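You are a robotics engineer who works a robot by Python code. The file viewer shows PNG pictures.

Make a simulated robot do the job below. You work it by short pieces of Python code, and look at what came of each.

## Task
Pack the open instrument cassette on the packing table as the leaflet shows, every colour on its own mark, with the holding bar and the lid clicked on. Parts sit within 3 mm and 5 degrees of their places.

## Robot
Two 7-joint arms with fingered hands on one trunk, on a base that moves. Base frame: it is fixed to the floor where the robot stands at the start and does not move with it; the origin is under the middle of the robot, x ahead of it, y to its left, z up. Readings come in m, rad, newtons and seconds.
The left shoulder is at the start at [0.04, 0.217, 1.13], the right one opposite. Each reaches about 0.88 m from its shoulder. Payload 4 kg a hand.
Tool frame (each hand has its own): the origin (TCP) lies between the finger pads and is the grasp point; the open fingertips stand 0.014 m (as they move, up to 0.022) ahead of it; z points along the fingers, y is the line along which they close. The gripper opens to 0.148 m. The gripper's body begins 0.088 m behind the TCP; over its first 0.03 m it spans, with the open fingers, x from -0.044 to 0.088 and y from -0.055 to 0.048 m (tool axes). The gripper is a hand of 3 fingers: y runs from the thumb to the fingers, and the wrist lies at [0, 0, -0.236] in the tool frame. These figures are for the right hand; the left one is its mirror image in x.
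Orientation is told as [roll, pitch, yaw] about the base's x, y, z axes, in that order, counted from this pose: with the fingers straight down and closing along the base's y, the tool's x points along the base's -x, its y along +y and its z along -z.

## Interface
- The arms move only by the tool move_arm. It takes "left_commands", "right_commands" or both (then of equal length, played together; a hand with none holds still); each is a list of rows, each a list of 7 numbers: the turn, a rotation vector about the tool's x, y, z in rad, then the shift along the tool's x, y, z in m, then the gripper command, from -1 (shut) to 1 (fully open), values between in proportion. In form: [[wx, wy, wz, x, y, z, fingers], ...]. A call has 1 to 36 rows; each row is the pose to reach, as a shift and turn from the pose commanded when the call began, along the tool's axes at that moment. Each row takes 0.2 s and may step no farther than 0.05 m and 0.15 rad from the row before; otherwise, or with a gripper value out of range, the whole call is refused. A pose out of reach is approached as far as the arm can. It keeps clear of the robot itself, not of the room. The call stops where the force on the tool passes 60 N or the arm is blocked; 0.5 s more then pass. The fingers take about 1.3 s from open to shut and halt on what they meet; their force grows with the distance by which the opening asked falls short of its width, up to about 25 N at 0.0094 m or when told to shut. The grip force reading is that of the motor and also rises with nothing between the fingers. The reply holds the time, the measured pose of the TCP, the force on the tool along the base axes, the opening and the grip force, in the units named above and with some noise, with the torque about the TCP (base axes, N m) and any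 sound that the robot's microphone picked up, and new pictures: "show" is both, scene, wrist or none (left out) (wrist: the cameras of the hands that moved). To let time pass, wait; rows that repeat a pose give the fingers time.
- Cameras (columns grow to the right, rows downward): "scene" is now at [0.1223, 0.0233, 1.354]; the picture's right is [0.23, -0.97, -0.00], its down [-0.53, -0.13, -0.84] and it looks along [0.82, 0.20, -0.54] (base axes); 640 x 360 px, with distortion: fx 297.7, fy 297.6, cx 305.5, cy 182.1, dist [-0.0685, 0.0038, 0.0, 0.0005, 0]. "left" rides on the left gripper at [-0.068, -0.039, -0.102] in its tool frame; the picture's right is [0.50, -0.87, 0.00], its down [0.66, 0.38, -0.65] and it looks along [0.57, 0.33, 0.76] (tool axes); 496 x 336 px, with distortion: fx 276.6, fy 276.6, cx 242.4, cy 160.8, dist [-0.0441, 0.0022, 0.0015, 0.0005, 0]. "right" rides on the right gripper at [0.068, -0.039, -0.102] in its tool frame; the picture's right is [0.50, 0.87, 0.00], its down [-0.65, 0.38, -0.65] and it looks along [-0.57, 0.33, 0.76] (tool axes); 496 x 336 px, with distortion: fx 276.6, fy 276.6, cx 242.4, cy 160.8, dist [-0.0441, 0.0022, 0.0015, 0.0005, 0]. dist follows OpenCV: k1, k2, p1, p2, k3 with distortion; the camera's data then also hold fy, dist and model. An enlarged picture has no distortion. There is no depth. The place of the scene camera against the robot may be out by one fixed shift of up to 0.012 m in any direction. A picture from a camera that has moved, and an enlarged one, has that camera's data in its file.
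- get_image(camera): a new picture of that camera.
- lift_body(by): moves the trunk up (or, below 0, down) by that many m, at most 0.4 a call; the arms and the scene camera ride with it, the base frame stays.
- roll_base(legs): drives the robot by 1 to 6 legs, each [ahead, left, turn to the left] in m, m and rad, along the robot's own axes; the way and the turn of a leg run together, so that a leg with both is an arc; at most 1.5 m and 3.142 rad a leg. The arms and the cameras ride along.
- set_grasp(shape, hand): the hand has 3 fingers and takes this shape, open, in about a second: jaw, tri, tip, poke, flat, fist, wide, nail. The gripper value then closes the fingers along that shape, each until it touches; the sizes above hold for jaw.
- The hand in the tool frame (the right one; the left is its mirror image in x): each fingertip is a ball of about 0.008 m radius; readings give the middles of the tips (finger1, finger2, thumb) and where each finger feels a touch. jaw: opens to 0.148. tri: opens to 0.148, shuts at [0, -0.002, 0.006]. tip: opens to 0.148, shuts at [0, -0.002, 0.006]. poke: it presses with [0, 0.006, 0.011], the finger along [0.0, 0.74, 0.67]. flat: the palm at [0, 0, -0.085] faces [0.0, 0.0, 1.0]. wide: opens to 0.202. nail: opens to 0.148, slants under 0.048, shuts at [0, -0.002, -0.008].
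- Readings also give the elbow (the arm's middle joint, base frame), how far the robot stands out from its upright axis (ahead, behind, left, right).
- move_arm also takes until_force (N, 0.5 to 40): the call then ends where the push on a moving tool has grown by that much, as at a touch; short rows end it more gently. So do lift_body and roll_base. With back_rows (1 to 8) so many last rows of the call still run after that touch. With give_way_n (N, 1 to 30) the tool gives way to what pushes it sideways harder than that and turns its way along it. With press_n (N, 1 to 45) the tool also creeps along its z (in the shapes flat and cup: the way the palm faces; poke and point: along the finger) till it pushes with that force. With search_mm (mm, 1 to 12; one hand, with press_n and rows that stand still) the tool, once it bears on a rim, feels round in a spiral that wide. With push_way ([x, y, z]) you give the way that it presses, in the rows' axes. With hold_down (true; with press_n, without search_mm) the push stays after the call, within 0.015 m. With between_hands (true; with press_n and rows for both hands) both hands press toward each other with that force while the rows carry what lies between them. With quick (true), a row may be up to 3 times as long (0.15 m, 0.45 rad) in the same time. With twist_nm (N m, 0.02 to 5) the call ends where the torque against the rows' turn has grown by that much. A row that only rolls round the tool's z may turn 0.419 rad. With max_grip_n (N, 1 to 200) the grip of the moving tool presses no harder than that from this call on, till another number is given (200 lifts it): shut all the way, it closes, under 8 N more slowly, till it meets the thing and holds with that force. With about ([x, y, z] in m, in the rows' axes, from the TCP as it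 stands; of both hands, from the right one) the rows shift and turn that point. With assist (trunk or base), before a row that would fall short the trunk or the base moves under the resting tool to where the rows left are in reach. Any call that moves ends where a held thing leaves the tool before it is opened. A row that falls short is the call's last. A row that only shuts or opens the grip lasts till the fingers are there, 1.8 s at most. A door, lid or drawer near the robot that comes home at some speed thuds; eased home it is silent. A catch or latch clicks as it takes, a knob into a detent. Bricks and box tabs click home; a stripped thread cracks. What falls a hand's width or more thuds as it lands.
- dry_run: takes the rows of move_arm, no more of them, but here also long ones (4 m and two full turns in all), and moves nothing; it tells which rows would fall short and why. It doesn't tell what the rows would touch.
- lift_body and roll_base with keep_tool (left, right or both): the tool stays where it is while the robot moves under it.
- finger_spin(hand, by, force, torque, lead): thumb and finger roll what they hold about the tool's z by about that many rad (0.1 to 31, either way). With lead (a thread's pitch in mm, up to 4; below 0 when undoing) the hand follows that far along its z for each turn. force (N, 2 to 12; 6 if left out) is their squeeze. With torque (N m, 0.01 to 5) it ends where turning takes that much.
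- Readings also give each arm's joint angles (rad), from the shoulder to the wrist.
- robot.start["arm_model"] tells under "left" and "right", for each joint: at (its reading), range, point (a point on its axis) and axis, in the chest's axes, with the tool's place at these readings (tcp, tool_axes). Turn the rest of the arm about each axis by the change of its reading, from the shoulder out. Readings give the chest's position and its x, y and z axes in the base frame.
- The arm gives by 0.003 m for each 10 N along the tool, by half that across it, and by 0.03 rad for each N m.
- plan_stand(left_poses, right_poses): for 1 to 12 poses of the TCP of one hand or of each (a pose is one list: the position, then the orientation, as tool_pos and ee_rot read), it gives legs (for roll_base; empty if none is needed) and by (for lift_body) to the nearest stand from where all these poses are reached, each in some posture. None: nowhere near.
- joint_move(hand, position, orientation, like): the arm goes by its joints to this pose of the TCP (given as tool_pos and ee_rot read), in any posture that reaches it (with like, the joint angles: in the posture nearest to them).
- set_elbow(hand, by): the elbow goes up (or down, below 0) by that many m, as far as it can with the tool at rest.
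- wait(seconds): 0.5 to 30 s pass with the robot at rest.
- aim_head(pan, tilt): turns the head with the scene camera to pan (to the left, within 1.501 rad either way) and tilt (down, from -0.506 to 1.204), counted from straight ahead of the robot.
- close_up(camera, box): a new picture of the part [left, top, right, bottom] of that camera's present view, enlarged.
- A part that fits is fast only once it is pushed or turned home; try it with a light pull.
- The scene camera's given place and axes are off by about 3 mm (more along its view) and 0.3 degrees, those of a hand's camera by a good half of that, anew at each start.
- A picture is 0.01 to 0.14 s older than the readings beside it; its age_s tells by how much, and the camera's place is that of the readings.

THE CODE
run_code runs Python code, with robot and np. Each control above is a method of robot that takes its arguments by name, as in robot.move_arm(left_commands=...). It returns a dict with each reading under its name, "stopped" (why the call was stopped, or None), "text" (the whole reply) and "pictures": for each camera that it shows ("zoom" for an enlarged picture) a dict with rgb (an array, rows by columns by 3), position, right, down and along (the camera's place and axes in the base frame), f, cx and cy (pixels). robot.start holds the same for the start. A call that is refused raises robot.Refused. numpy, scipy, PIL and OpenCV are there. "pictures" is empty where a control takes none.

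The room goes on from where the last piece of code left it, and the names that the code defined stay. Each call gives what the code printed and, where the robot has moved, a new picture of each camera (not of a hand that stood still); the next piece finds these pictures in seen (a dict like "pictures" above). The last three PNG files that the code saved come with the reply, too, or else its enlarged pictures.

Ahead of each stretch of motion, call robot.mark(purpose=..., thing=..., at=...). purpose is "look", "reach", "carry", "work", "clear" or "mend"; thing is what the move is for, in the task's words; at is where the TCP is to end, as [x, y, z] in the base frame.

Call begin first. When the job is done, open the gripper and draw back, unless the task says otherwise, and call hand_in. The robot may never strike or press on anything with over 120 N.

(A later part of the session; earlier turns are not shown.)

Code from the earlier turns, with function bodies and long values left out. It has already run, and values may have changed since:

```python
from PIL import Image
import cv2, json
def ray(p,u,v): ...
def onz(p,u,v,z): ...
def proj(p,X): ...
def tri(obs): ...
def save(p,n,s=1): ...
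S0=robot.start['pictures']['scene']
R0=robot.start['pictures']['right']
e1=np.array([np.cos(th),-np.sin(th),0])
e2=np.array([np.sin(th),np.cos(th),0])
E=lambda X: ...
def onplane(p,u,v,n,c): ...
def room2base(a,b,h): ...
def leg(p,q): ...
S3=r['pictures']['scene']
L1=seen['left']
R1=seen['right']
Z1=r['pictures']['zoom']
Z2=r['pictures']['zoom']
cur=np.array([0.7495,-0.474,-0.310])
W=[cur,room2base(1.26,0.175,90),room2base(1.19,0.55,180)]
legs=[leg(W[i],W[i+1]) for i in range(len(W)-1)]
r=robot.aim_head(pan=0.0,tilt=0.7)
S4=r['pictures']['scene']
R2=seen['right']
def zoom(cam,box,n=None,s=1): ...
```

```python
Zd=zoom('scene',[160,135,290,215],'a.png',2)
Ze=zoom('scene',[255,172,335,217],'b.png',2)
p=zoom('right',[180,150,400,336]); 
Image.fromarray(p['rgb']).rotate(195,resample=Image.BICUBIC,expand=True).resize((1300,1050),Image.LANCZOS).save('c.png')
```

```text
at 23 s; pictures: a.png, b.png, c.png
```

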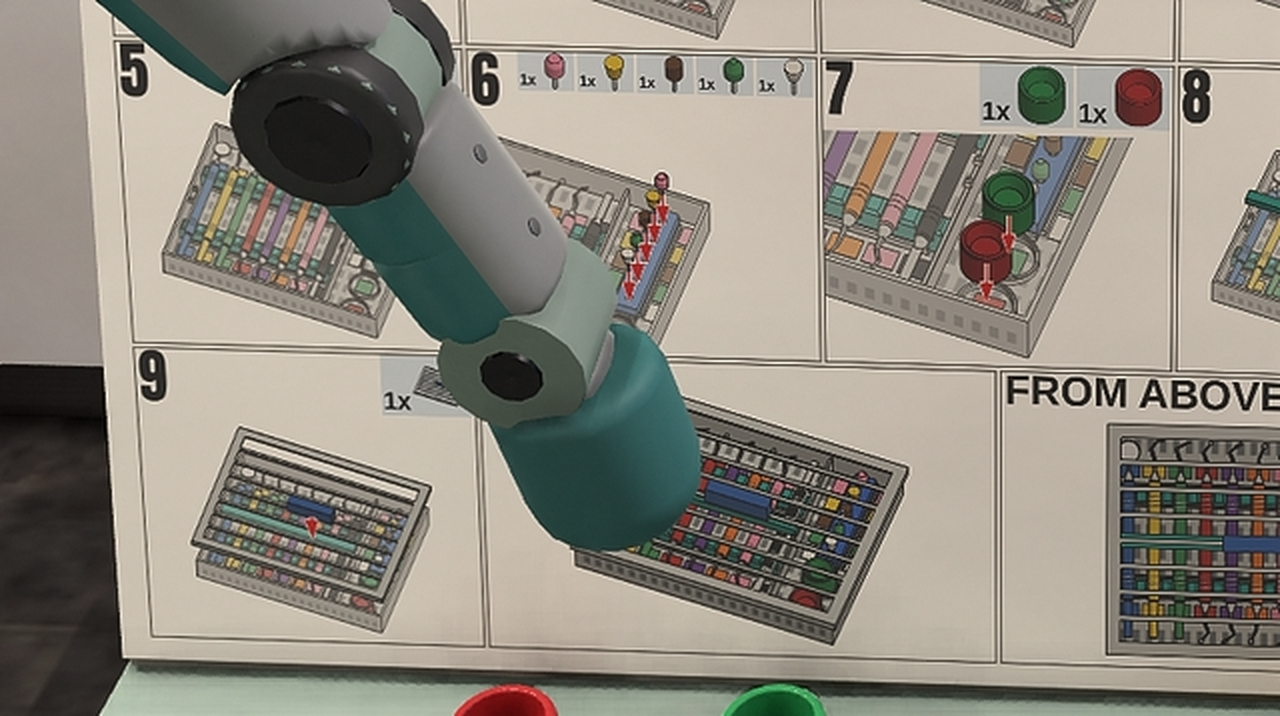

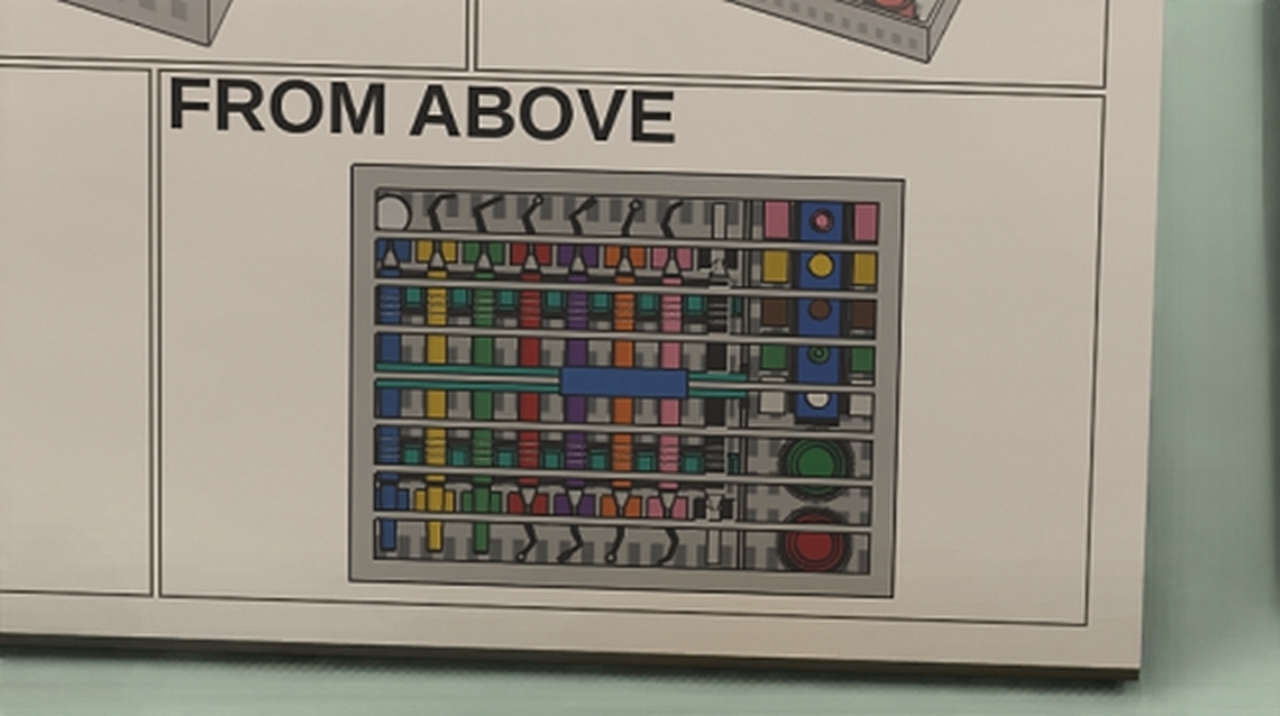

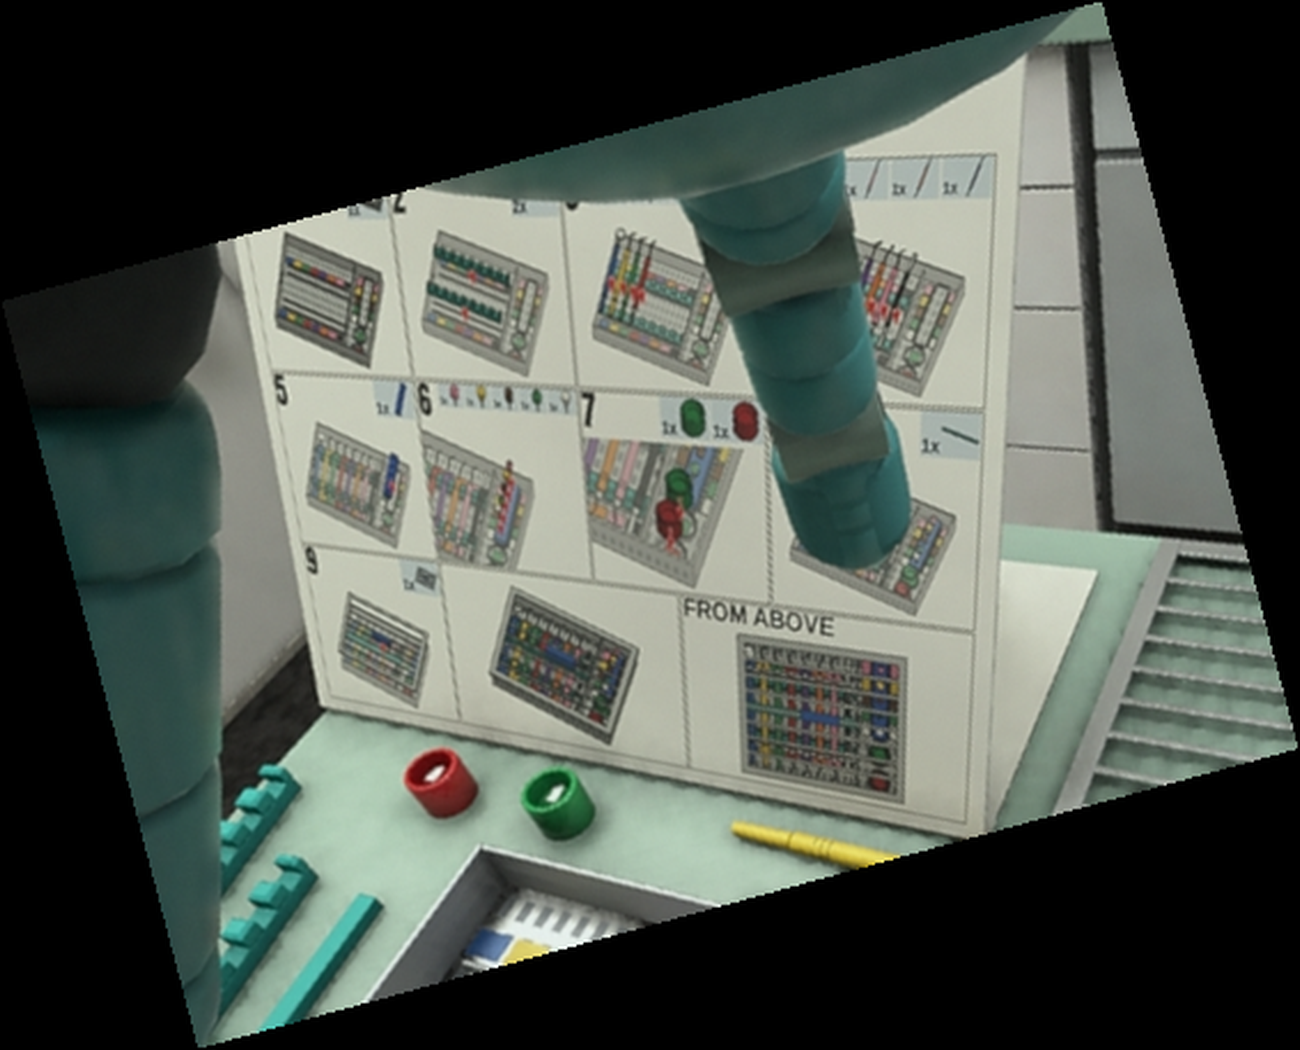

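```python
Zcas=zoom('scene',[195,222,375,326],'a.png',2)
Zrack=zoom('scene',[120,212,250,326],'b.png',2)
Zrest=zoom('scene',[335,205,485,320],'c.png',2)
```

```text
at 23 s; pictures: a.png, b.png, c.png
```

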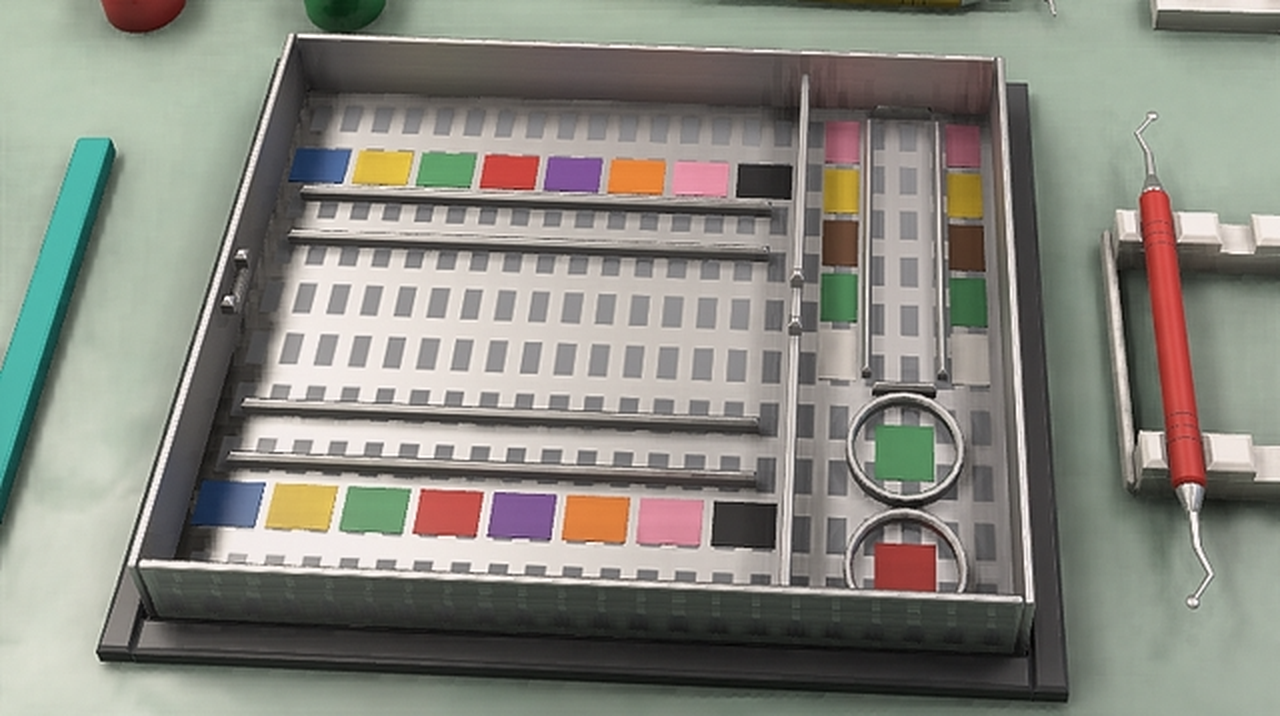

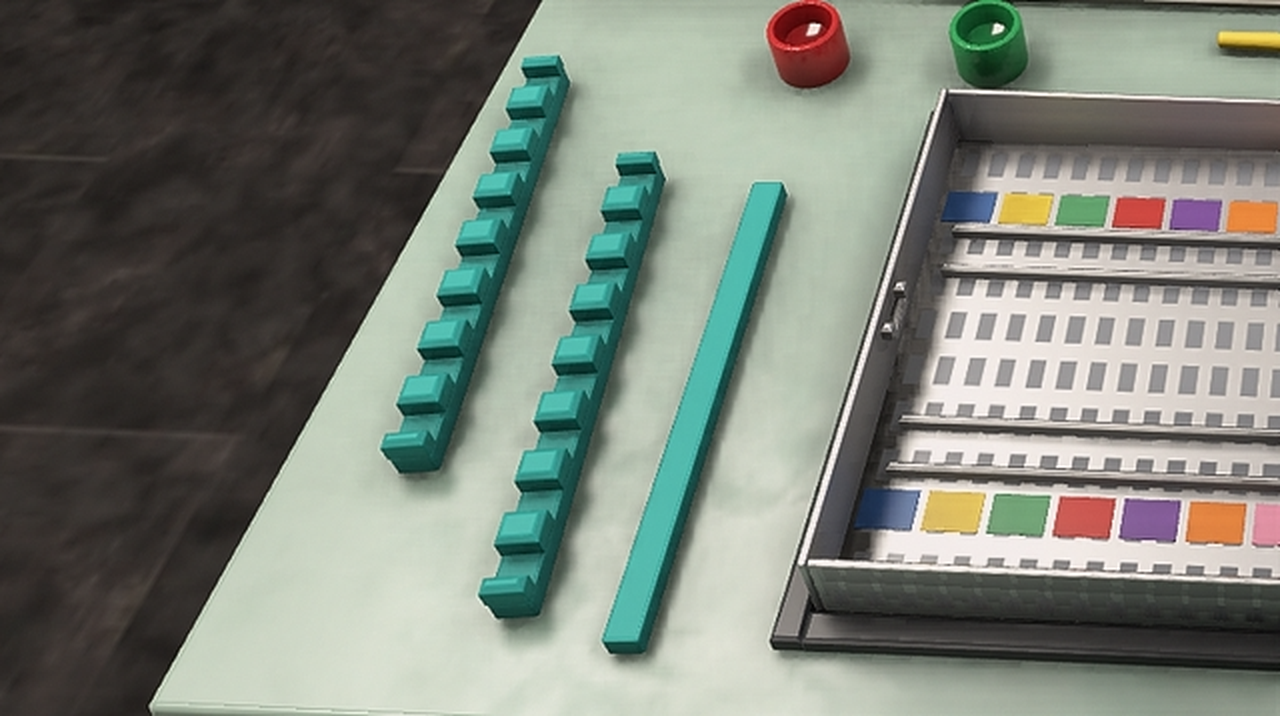

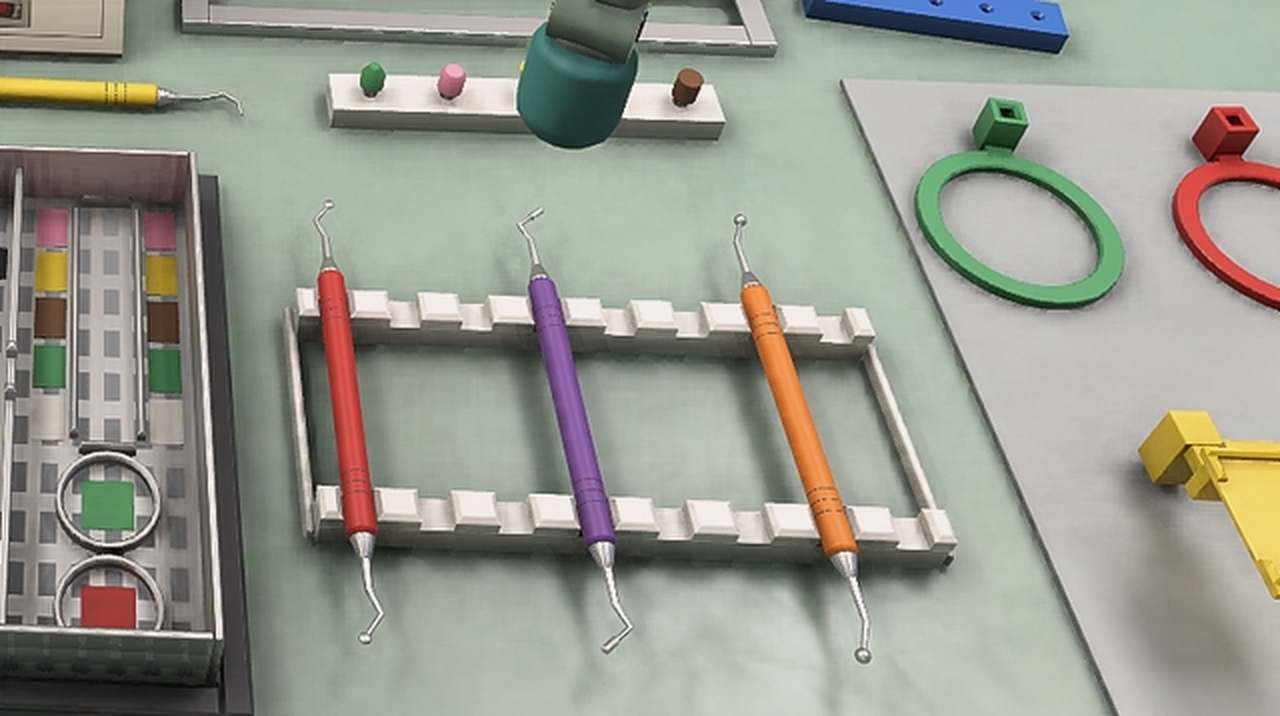

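```python
Rcas=zoom('right',[225,0,445,180],'a.png',2.4)
Rbur=zoom('right',[80,50,210,140],'b.png',2.4)
Rlid=zoom('right',[40,70,240,230],'c.png',2.4)
```

```text
at 23 s; pictures: a.png, b.png, c.png
```

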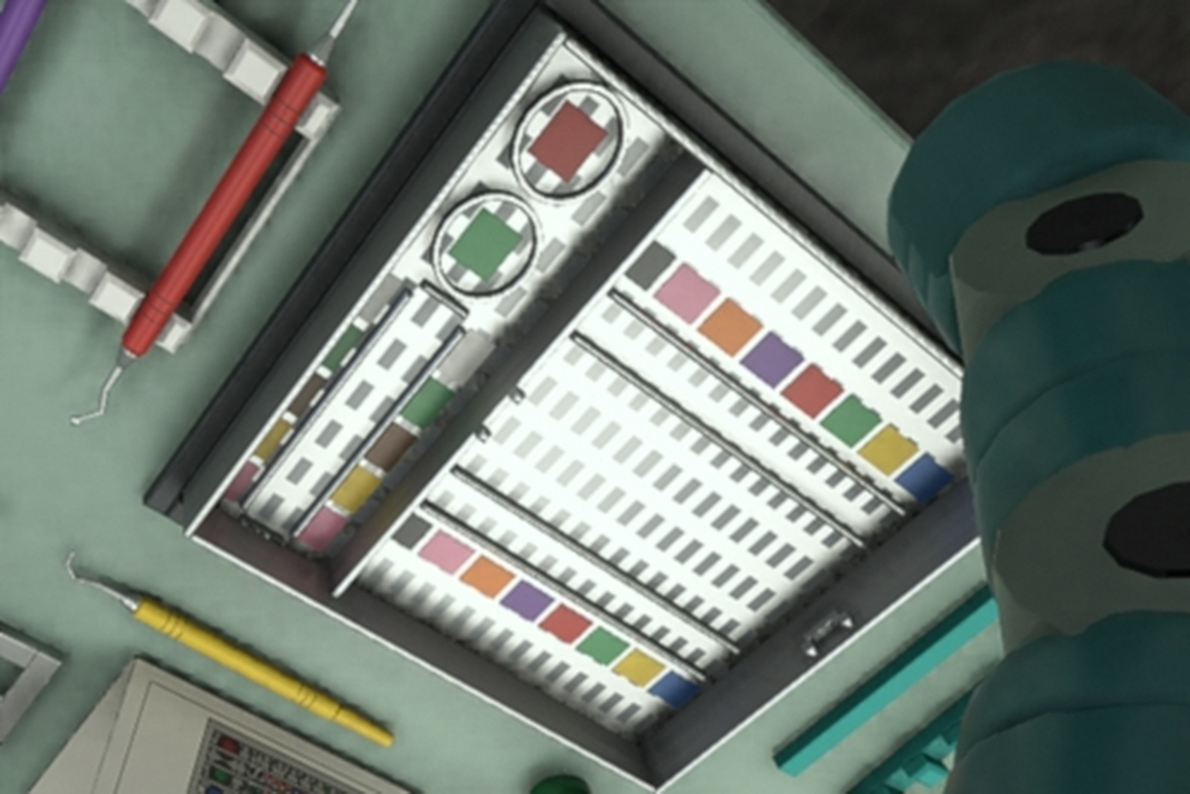

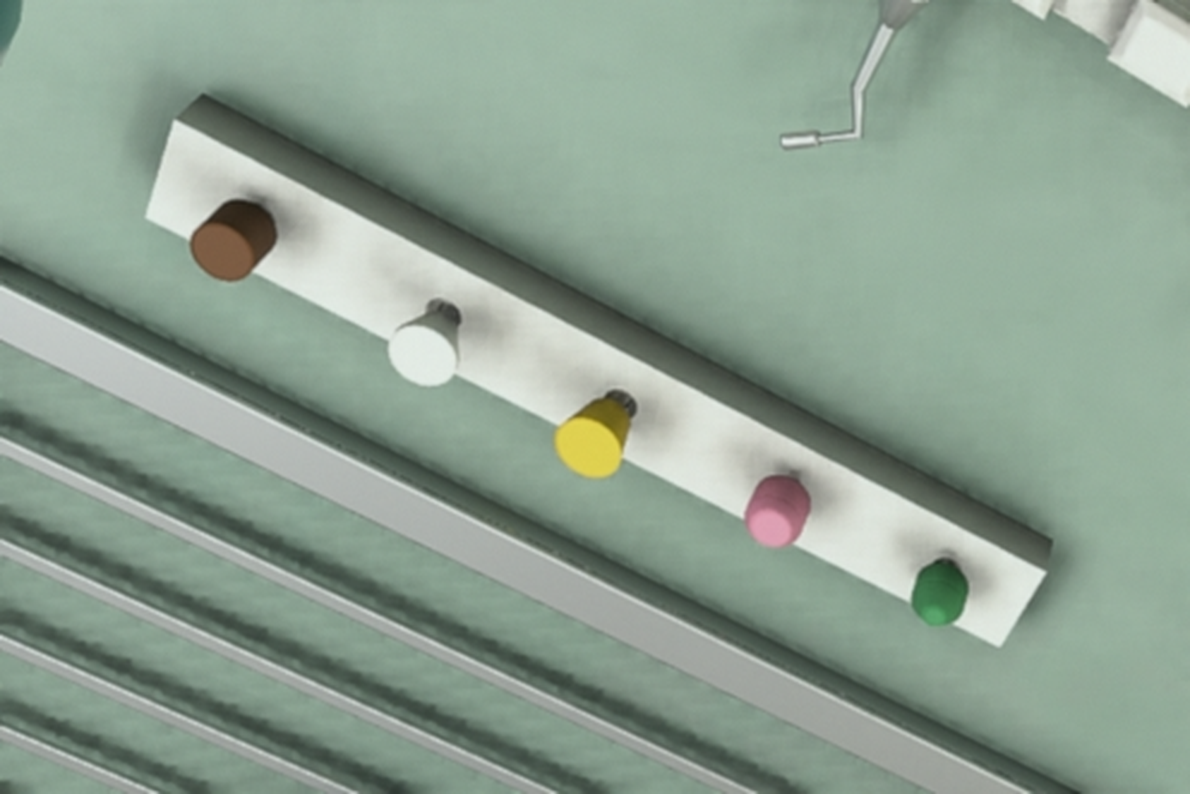

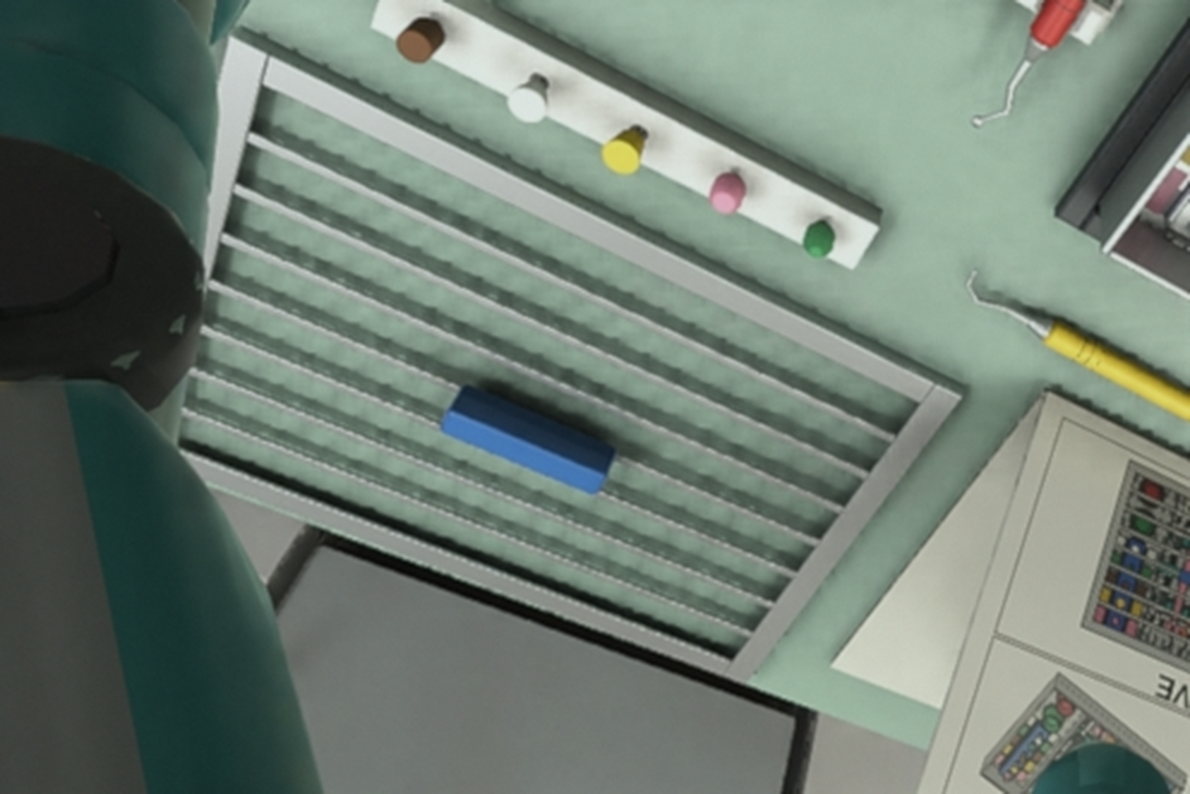

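```python
Zfar=zoom('scene',[425,160,640,230],'a.png',2)
Zfar2=zoom('scene',[530,160,640,225],'b.png',2)
Zfar3=zoom('scene',[425,160,535,222],'c.png',2)
print(S4['position'],R2['position'])
def T2(p,u,v,s=2): return (p,(u+.5)/s-.5,(v+.5)/s-.5)
for name,a,b in [('rimFR',(1001,59),(190,534)),('rimFL',(292,35),(658,793)),('rimNR',(1031,599),(564,38)),('green',(904,453),(486,243)),('blk near',(744,524),(650,268)),('blue near',(229,503),(925,480)),('pink far',(701,179),(446,551)),('yel far',(384,168),(639,667))]:
    print(name,tri([T2(Zcas,*a),T2(Rcas,*b,s=2.4)]))
```

```text
[1.1699 0.2276 1.4416] [0.9883 0.4745 1.2813]
rimFR (array([0.7678, 0.4124, 0.9226]), [0.004075726010104287, 0.004075726010104367])
rimFL (array([0.6926, 0.1802, 0.9192]), [0.003818274723131748, 0.003818274723131958])
rimNR (array([0.9471, 0.3572, 0.9269]), [0.0035430265927809063, 0.003543026592780639])
green (array([0.8829, 0.3438, 0.8956]), [0.004404567732616913, 0.004404567732617022])
blk near (array([0.8923, 0.2911, 0.8991]), [0.002517009374827349, 0.0025170093748272805])
blue near (array([0.8459, 0.1475, 0.8932]), [0.0037498018386032455, 0.003749801838603385])
pink far (array([0.7678, 0.3075, 0.8917]), [0.004424773577790011, 0.0044247735777902435])
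yel far (array([0.735 , 0.2039, 0.8907]), [0.004197123327761325, 0.004197123327761334])
at 23 s; pictures: a.png, b.png, c.png
```

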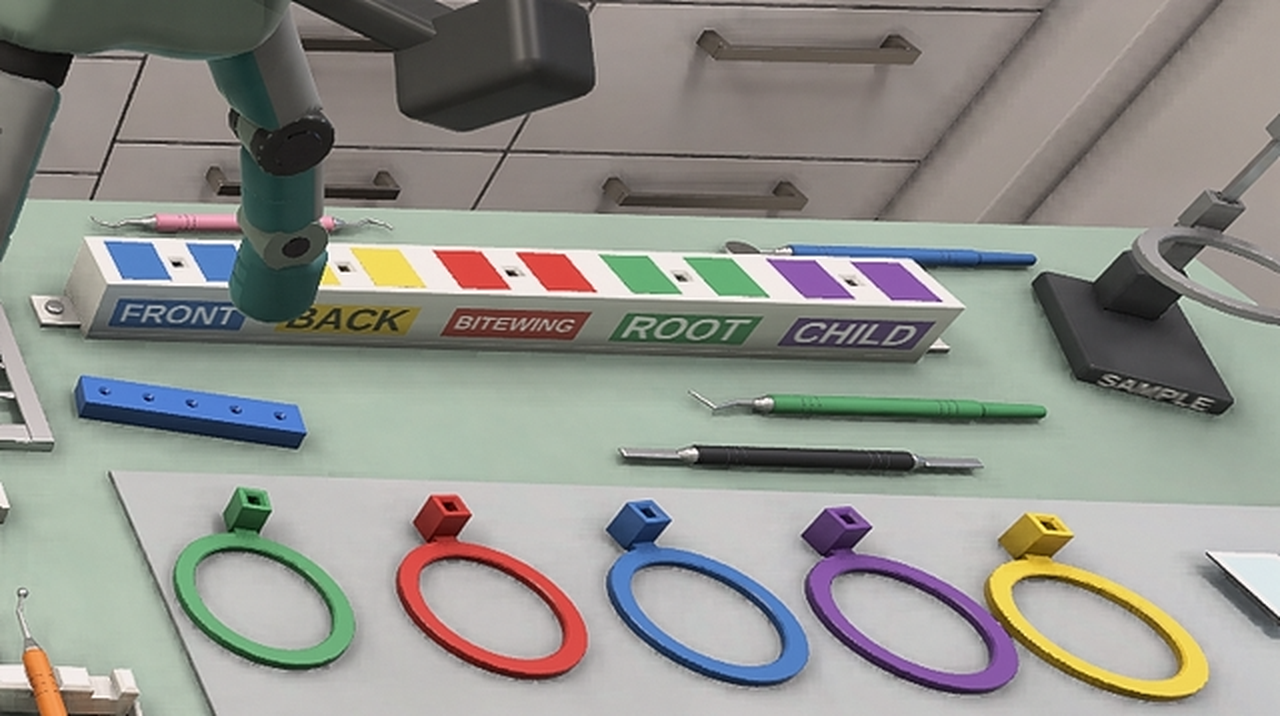

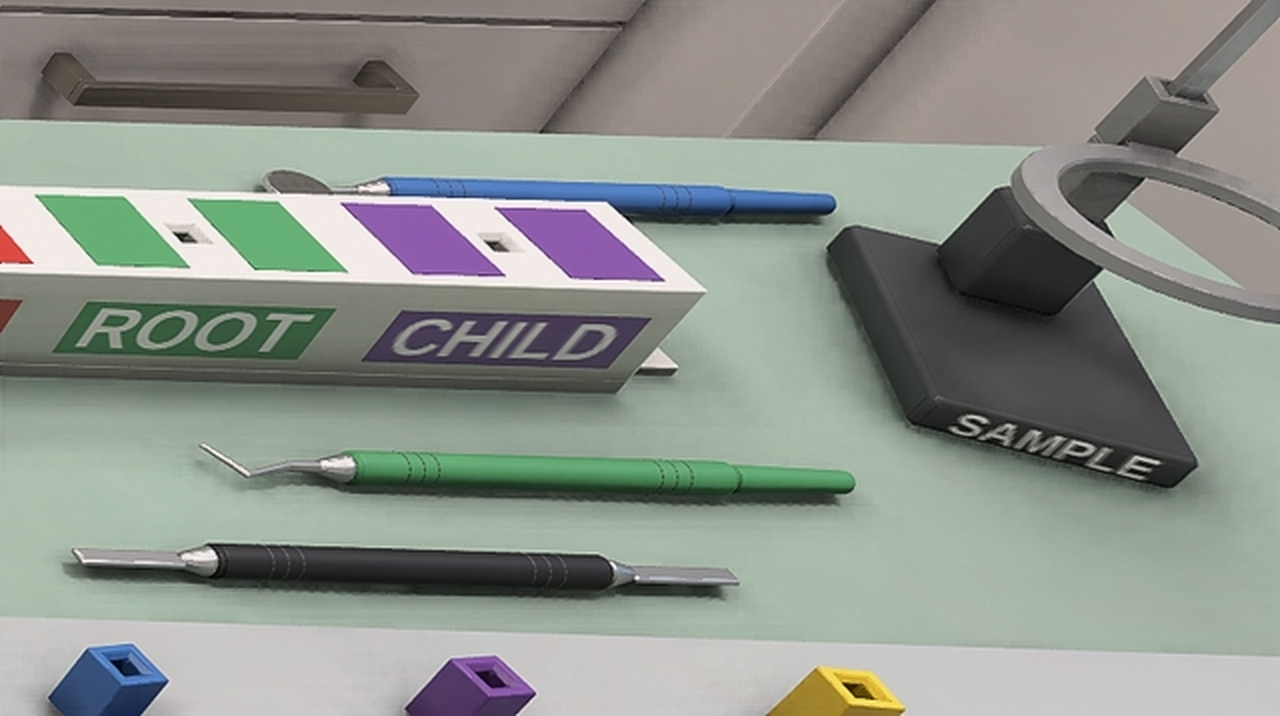

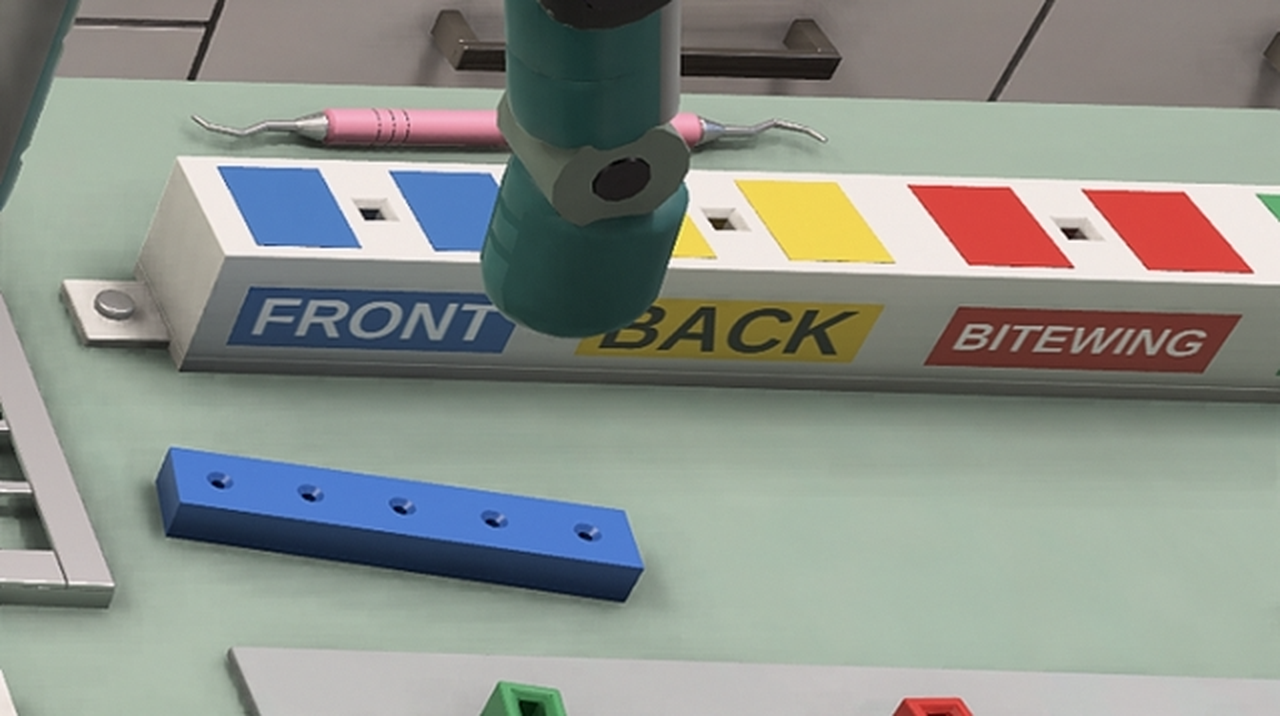

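```python
from scipy.spatial.transform import Rotation as Rot, Slerp
from scipy.optimize import least_squares
from PIL import ImageDraw
rr=r
# planar PnP on the 16 colour marks from each camera, pitch unknown
for nm,p,s,pts in [('S',Zcas,2,[(229,503),(744,524),(320,165),(764,181)]),('R',Rcas,2.4,[(925,480),(650,268),(676,688),(410,531)])]:
    for z in (0.87,0.88,0.89,0.9):
        P=np.array([onz(*T2(p,u,v,s),z) for u,v in pts])
        d=P[0]-P[1]
        print(nm,z,P.mean(0),np.linalg.norm(d)/7,np.linalg.norm(P[2]-P[3])/7,np.linalg.norm(P[0]-P[2]),np.degrees(np.arctan2(d[1],d[0]))-90+360)
print(robot.dry_run.__doc__)
Zh=zoom('scene',[350,90,530,240],'a.png',2)
Zh2=zoom('right',[0,0,496,336],'b.png',2)
```

```text
S 0.87 [0.7903 0.2369 0.87  ] 0.022577660098245727 0.022577050404149403 0.12744056215176078 162.7745452551829
S 0.88 [0.797  0.2367 0.88  ] 0.022182669543692805 0.02218207051604323 0.12521102117639754 162.77454525518283
S 0.89 [0.8036 0.2366 0.89  ] 0.02178767898913986 0.021787090627937045 0.12298148020103443 162.7745452551829
S 0.9 [0.8103 0.2364 0.9   ] 0.021392688434586922 0.02139211073983086 0.12075193922567119 162.7745452551829
R 0.87 [0.8037 0.2245 0.87  ] 0.022131379014466938 0.02223257944851879 0.1273304643213481 162.65648736559393
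R 0.88 [0.8081 0.2305 0.88  ] 0.0215932954011806 0.021692035333553582 0.12423465920777292 162.65648736559393
R 0.89 [0.8126 0.2366 0.89  ] 0.02105521178789426 0.02115149121858839 0.12113885409419774 162.656487365594
R 0.9 [0.8171 0.2427 0.9   ] 0.020517128174607928 0.020610947103623184 0.11804304898062254 162.65648736559396
None
at 23 s; pictures: a.png, b.png
```

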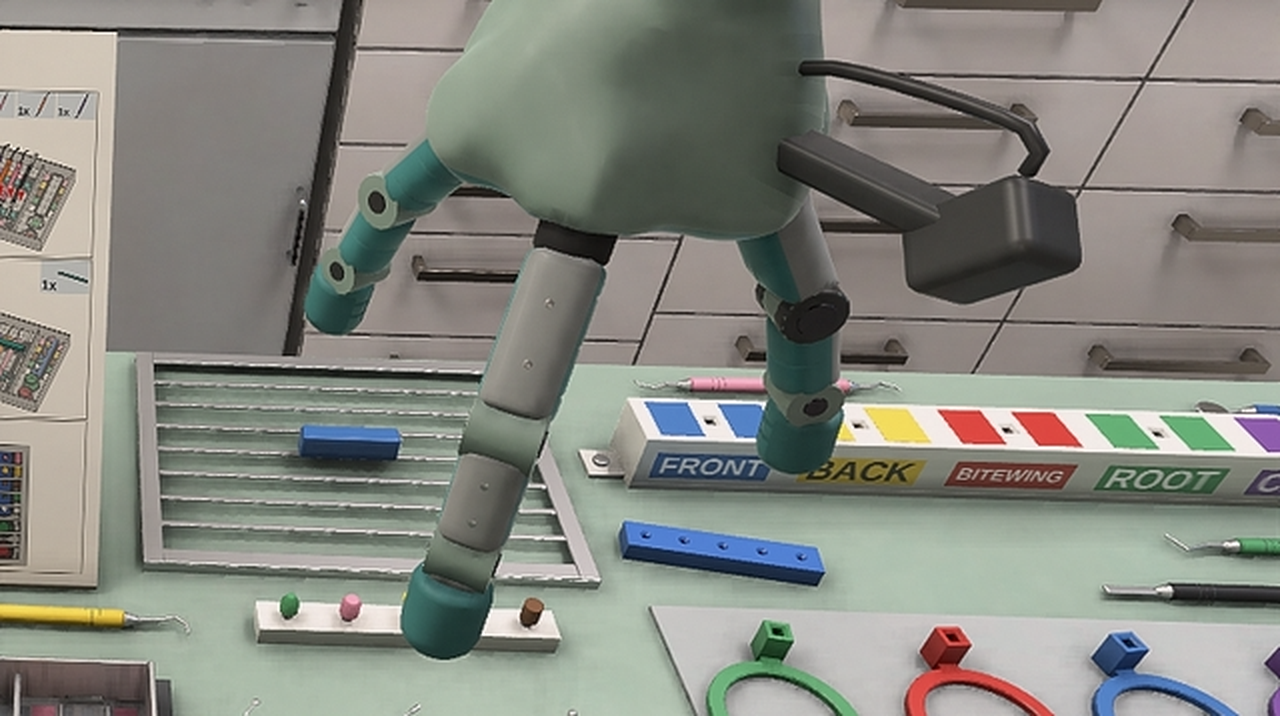

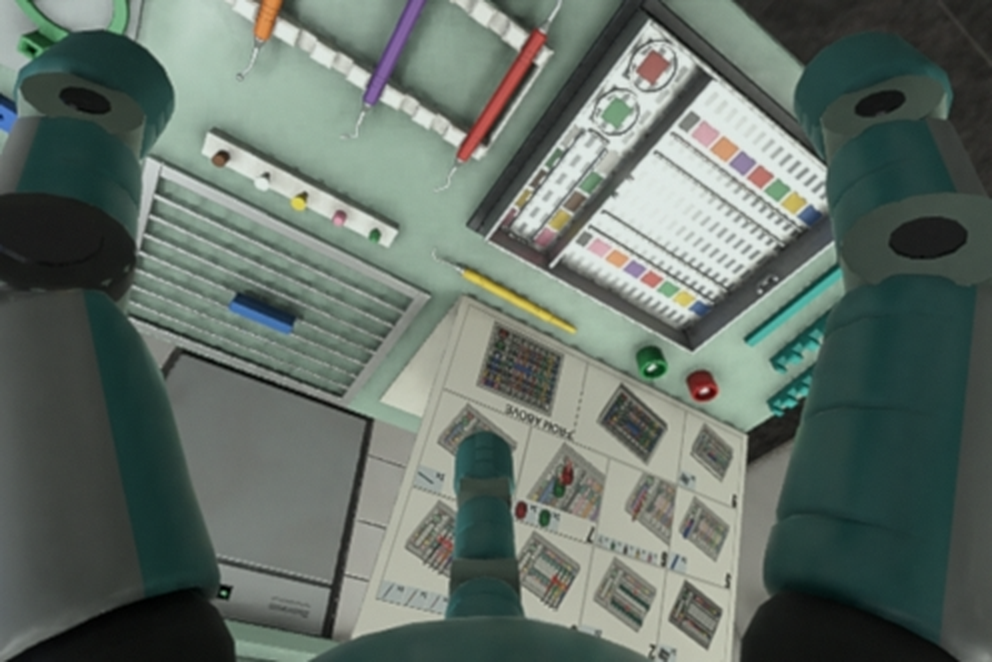

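```python
def Rz(a): return Rot.from_euler('z',a).as_matrix()
FR={'o':np.array([0.805,0.2263,0.0]),'a':np.radians(162.7)}
def toW(X): return (np.array(X,float)-FR['o'])@Rz(FR['a'])
def toB(X): return np.array(X,float)@Rz(FR['a']).T+FR['o']
def camW(p,shift=(0,0,0)):
    q=dict(p);R=Rz(FR['a'])
    q['position']=toW(p['position'])+np.array(shift)
    for k in('right','down','along'): q[k]=np.array(p[k])@R
    return q
def ortho(ps,z,xr,yr,res=0.0003,name=None,grid=0.01,lab=0.02,marks=(),dots=False):
    if isinstance(ps,dict): ps=[ps]
    xs=np.arange(xr[1],xr[0],-res)-res/2; ys=np.arange(yr[1],yr[0],-res)-res/2
    Y,X=np.meshgrid(ys,xs);P=np.stack([X.ravel(),Y.ravel(),np.full(X.size,z)],1)
    out=np.zeros(X.shape+(3,),np.uint8)
    for p in ps:
        uv=proj(p,P).reshape(X.shape+(2,)).astype(np.float32)
        im=cv2.remap(p['rgb'],uv[...,0],uv[...,1],cv2.INTER_CUBIC)
        h,w=p['rgb'].shape[:2]
        m=(uv[...,0]>=0)&(uv[...,0]<=w-1)&(uv[...,1]>=0)&(uv[...,1]<=h-1)&(((P-p['position'])@p['along']).reshape(X.shape)>0)
        out[m]=im[m]
    if name:
        im=Image.fromarray(out);d=ImageDraw.Draw(im,'RGBA')
        if grid:
            for x in np.arange(np.ceil(xr[0]/grid),xr[1]/grid+1e-6)*grid:
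                v=(xr[1]-x)/res-.5; big=abs(x/lab-round(x/lab))<1e-3
                d.line([(0,v),(im.width,v)],fill=(255,0,0,90 if big else 35))
                if big:d.text((1,v-10),'%.0f'%(x*1000),fill=(255,255,0,255),stroke_width=1,stroke_fill=(0,0,0,255))
            for y in np.arange(np.ceil(yr[0]/grid),yr[1]/grid+1e-6)*grid:
                u=(yr[1]-y)/res-.5; big=abs(y/lab-round(y/lab))<1e-3
                d.line([(u,0),(u,im.height)],fill=(255,0,0,90 if big else 35))
                if big:d.text((u+2,1),'%.0f'%(y*1000),fill=(255,255,0,255),stroke_width=1,stroke_fill=(0,0,0,255))
        for x,y in marks:
            u,v=(yr[1]-y)/res-.5,(xr[1]-x)/res-.5; d.line([(u-6,v),(u+6,v)],fill=(255,0,255,255));d.line([(u,v-6),(u,v+6)],fill=(255,0,255,255))
        im.save(name)
    return out
sh=toW([0.805,0.2263,0.873])-toW([0.8,0.2367,0.8846]);print(sh)
ortho([camW(p,sh) for p in (S4,Zrack,Zcas)],0.873,(-0.12,0.17),(-0.17,0.27),0.00035,'a.png')
ortho([camW(p) for p in (R2,Rcas)],0.873,(-0.12,0.17),(-0.17,0.27),0.00035,'b.png')
ortho([camW(p,sh) for p in (S4,Zh,Zfar,Zrest,Zfar2,Zfar3)],0.873,(-0.14,0.45),(-1.1,-0.1),0.0007,'c.png',grid=0.05,lab=0.05)
print(toW([1.2814,0.1987,1.23]),np.degrees(2.886-FR['a']))
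```

```text
[-0.0079  0.0084 -0.0116]
[-0.4631 -0.1153  1.23  ] 2.6556196747556093
at 23 s; pictures: a.png, b.png, c.png
```

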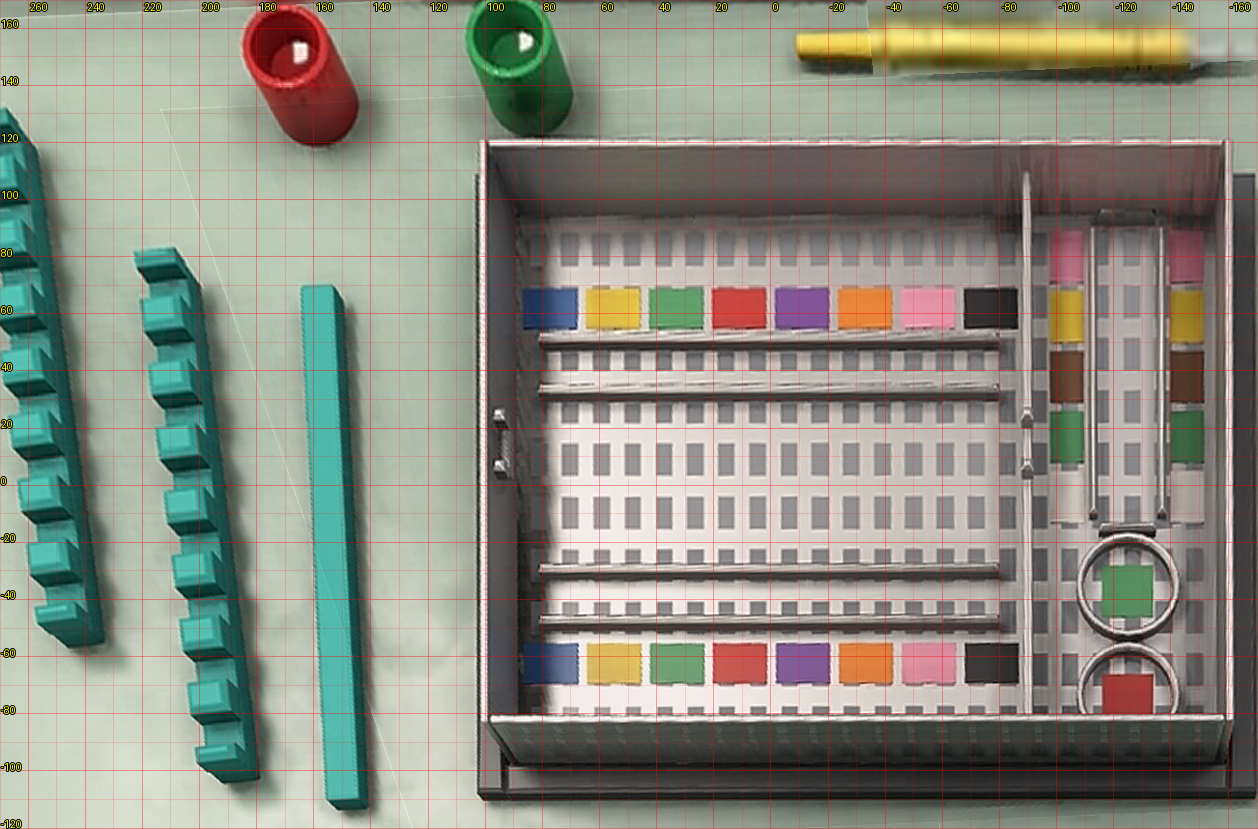

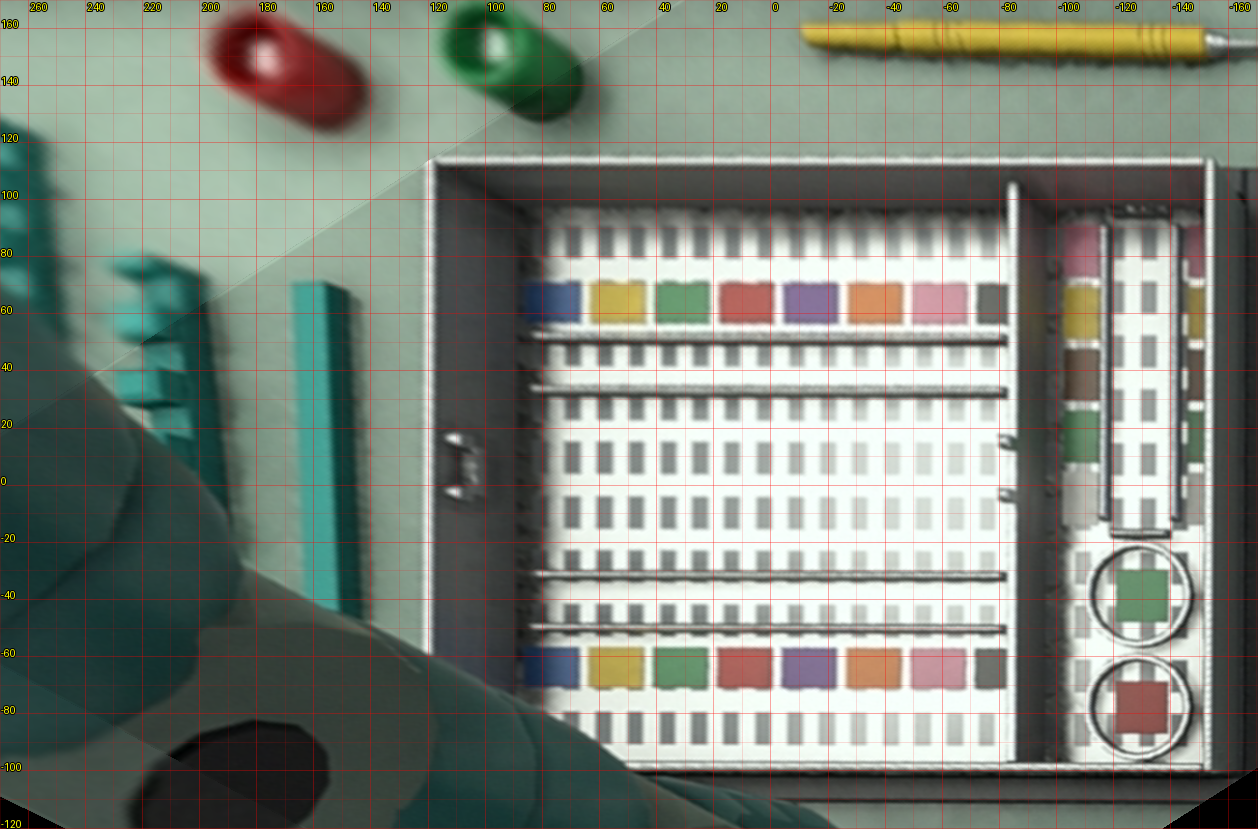

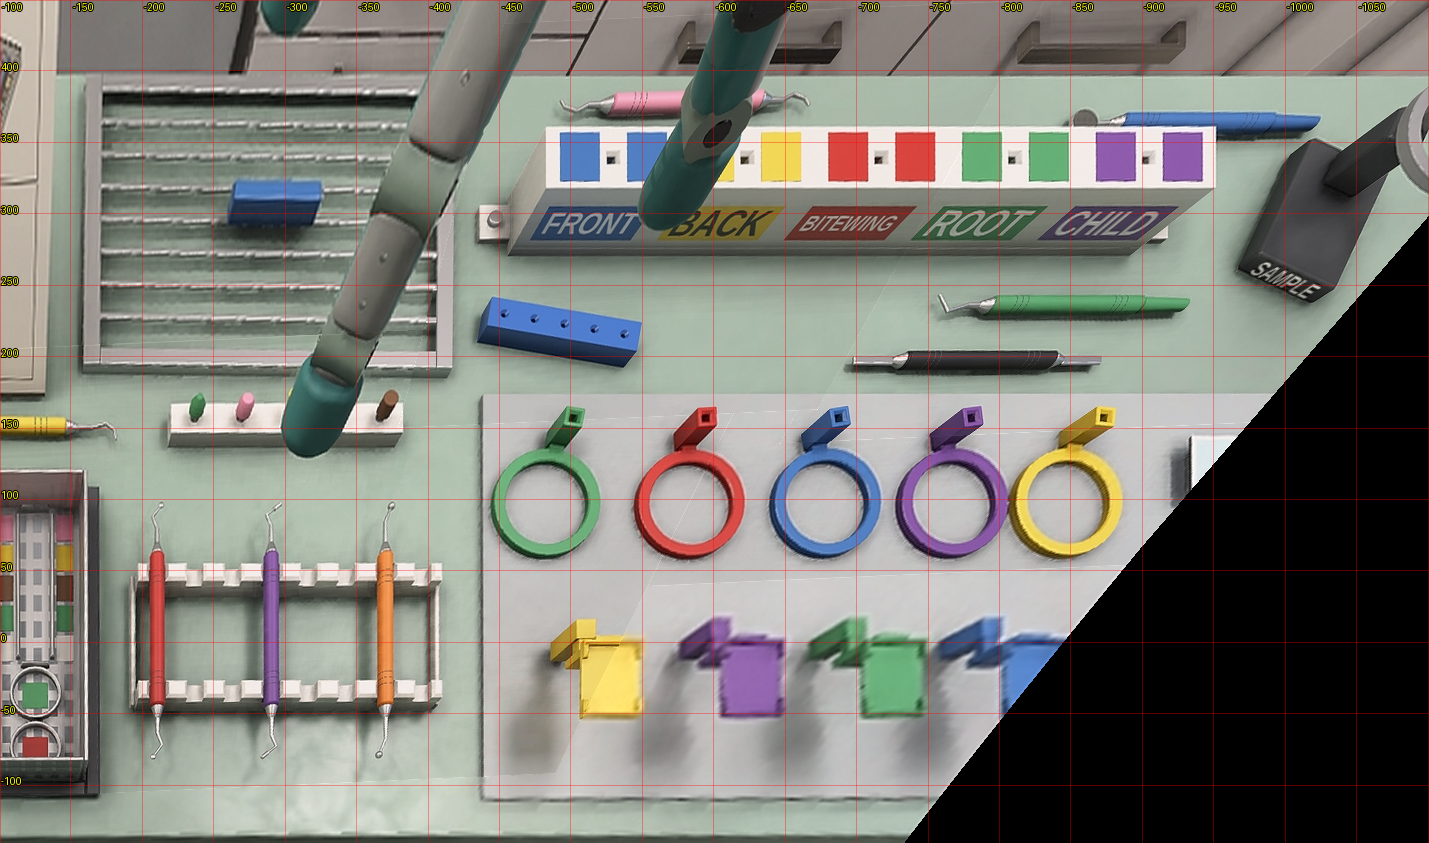

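```python
def tiles(cam,box,w=None):
    W_,H_=(640,360) if cam=='scene' else (496,336)
    w=w or (W_//6+1); h=int(round(w*H_/W_))
    nx=max(1,int(np.ceil((box[2]-box[0]-w)/(w*0.9)))+1); ny=max(1,int(np.ceil((box[3]-box[1]-h)/(h*0.9)))+1)
    xs=np.linspace(box[0],box[2]-w,nx) if nx>1 else [(box[0]+box[2]-w)/2]
    ys=np.linspace(box[1],box[3]-h,ny) if ny>1 else [(box[1]+box[3]-h)/2]
    out=[]
    for y in ys:
        for x in xs:
            x=int(np.clip(x,0,W_-w));y=int(np.clip(y,0,H_-h))
            out.append(zoom(cam,[x,y,x+w,y+h]))
    return out
TS=tiles('scene',[205,225,350,322]); TR=tiles('right',[238,5,430,178],w=124)
print(len(TS),len(TR))
FR['o']=np.array([0.8095,0.2345,0.0])
ZF=0.883
sh=toW([0.8095,0.2345,ZF])-toW([0.8,0.2367,0.8846]);print(sh)
ortho([camW(p,sh) for p in TS],ZF,(-0.115,0.125),(-0.17,0.11),0.0002,'a.png')
ortho([camW(p) for p in TR],ZF,(-0.115,0.125),(-0.17,0.13),0.0002,'b.png')
save(TS[0],'c.png',2)
```

```text
4 6
[-0.0097 -0.0007 -0.0016]
at 23 s; pictures: a.png, b.png, c.png
```

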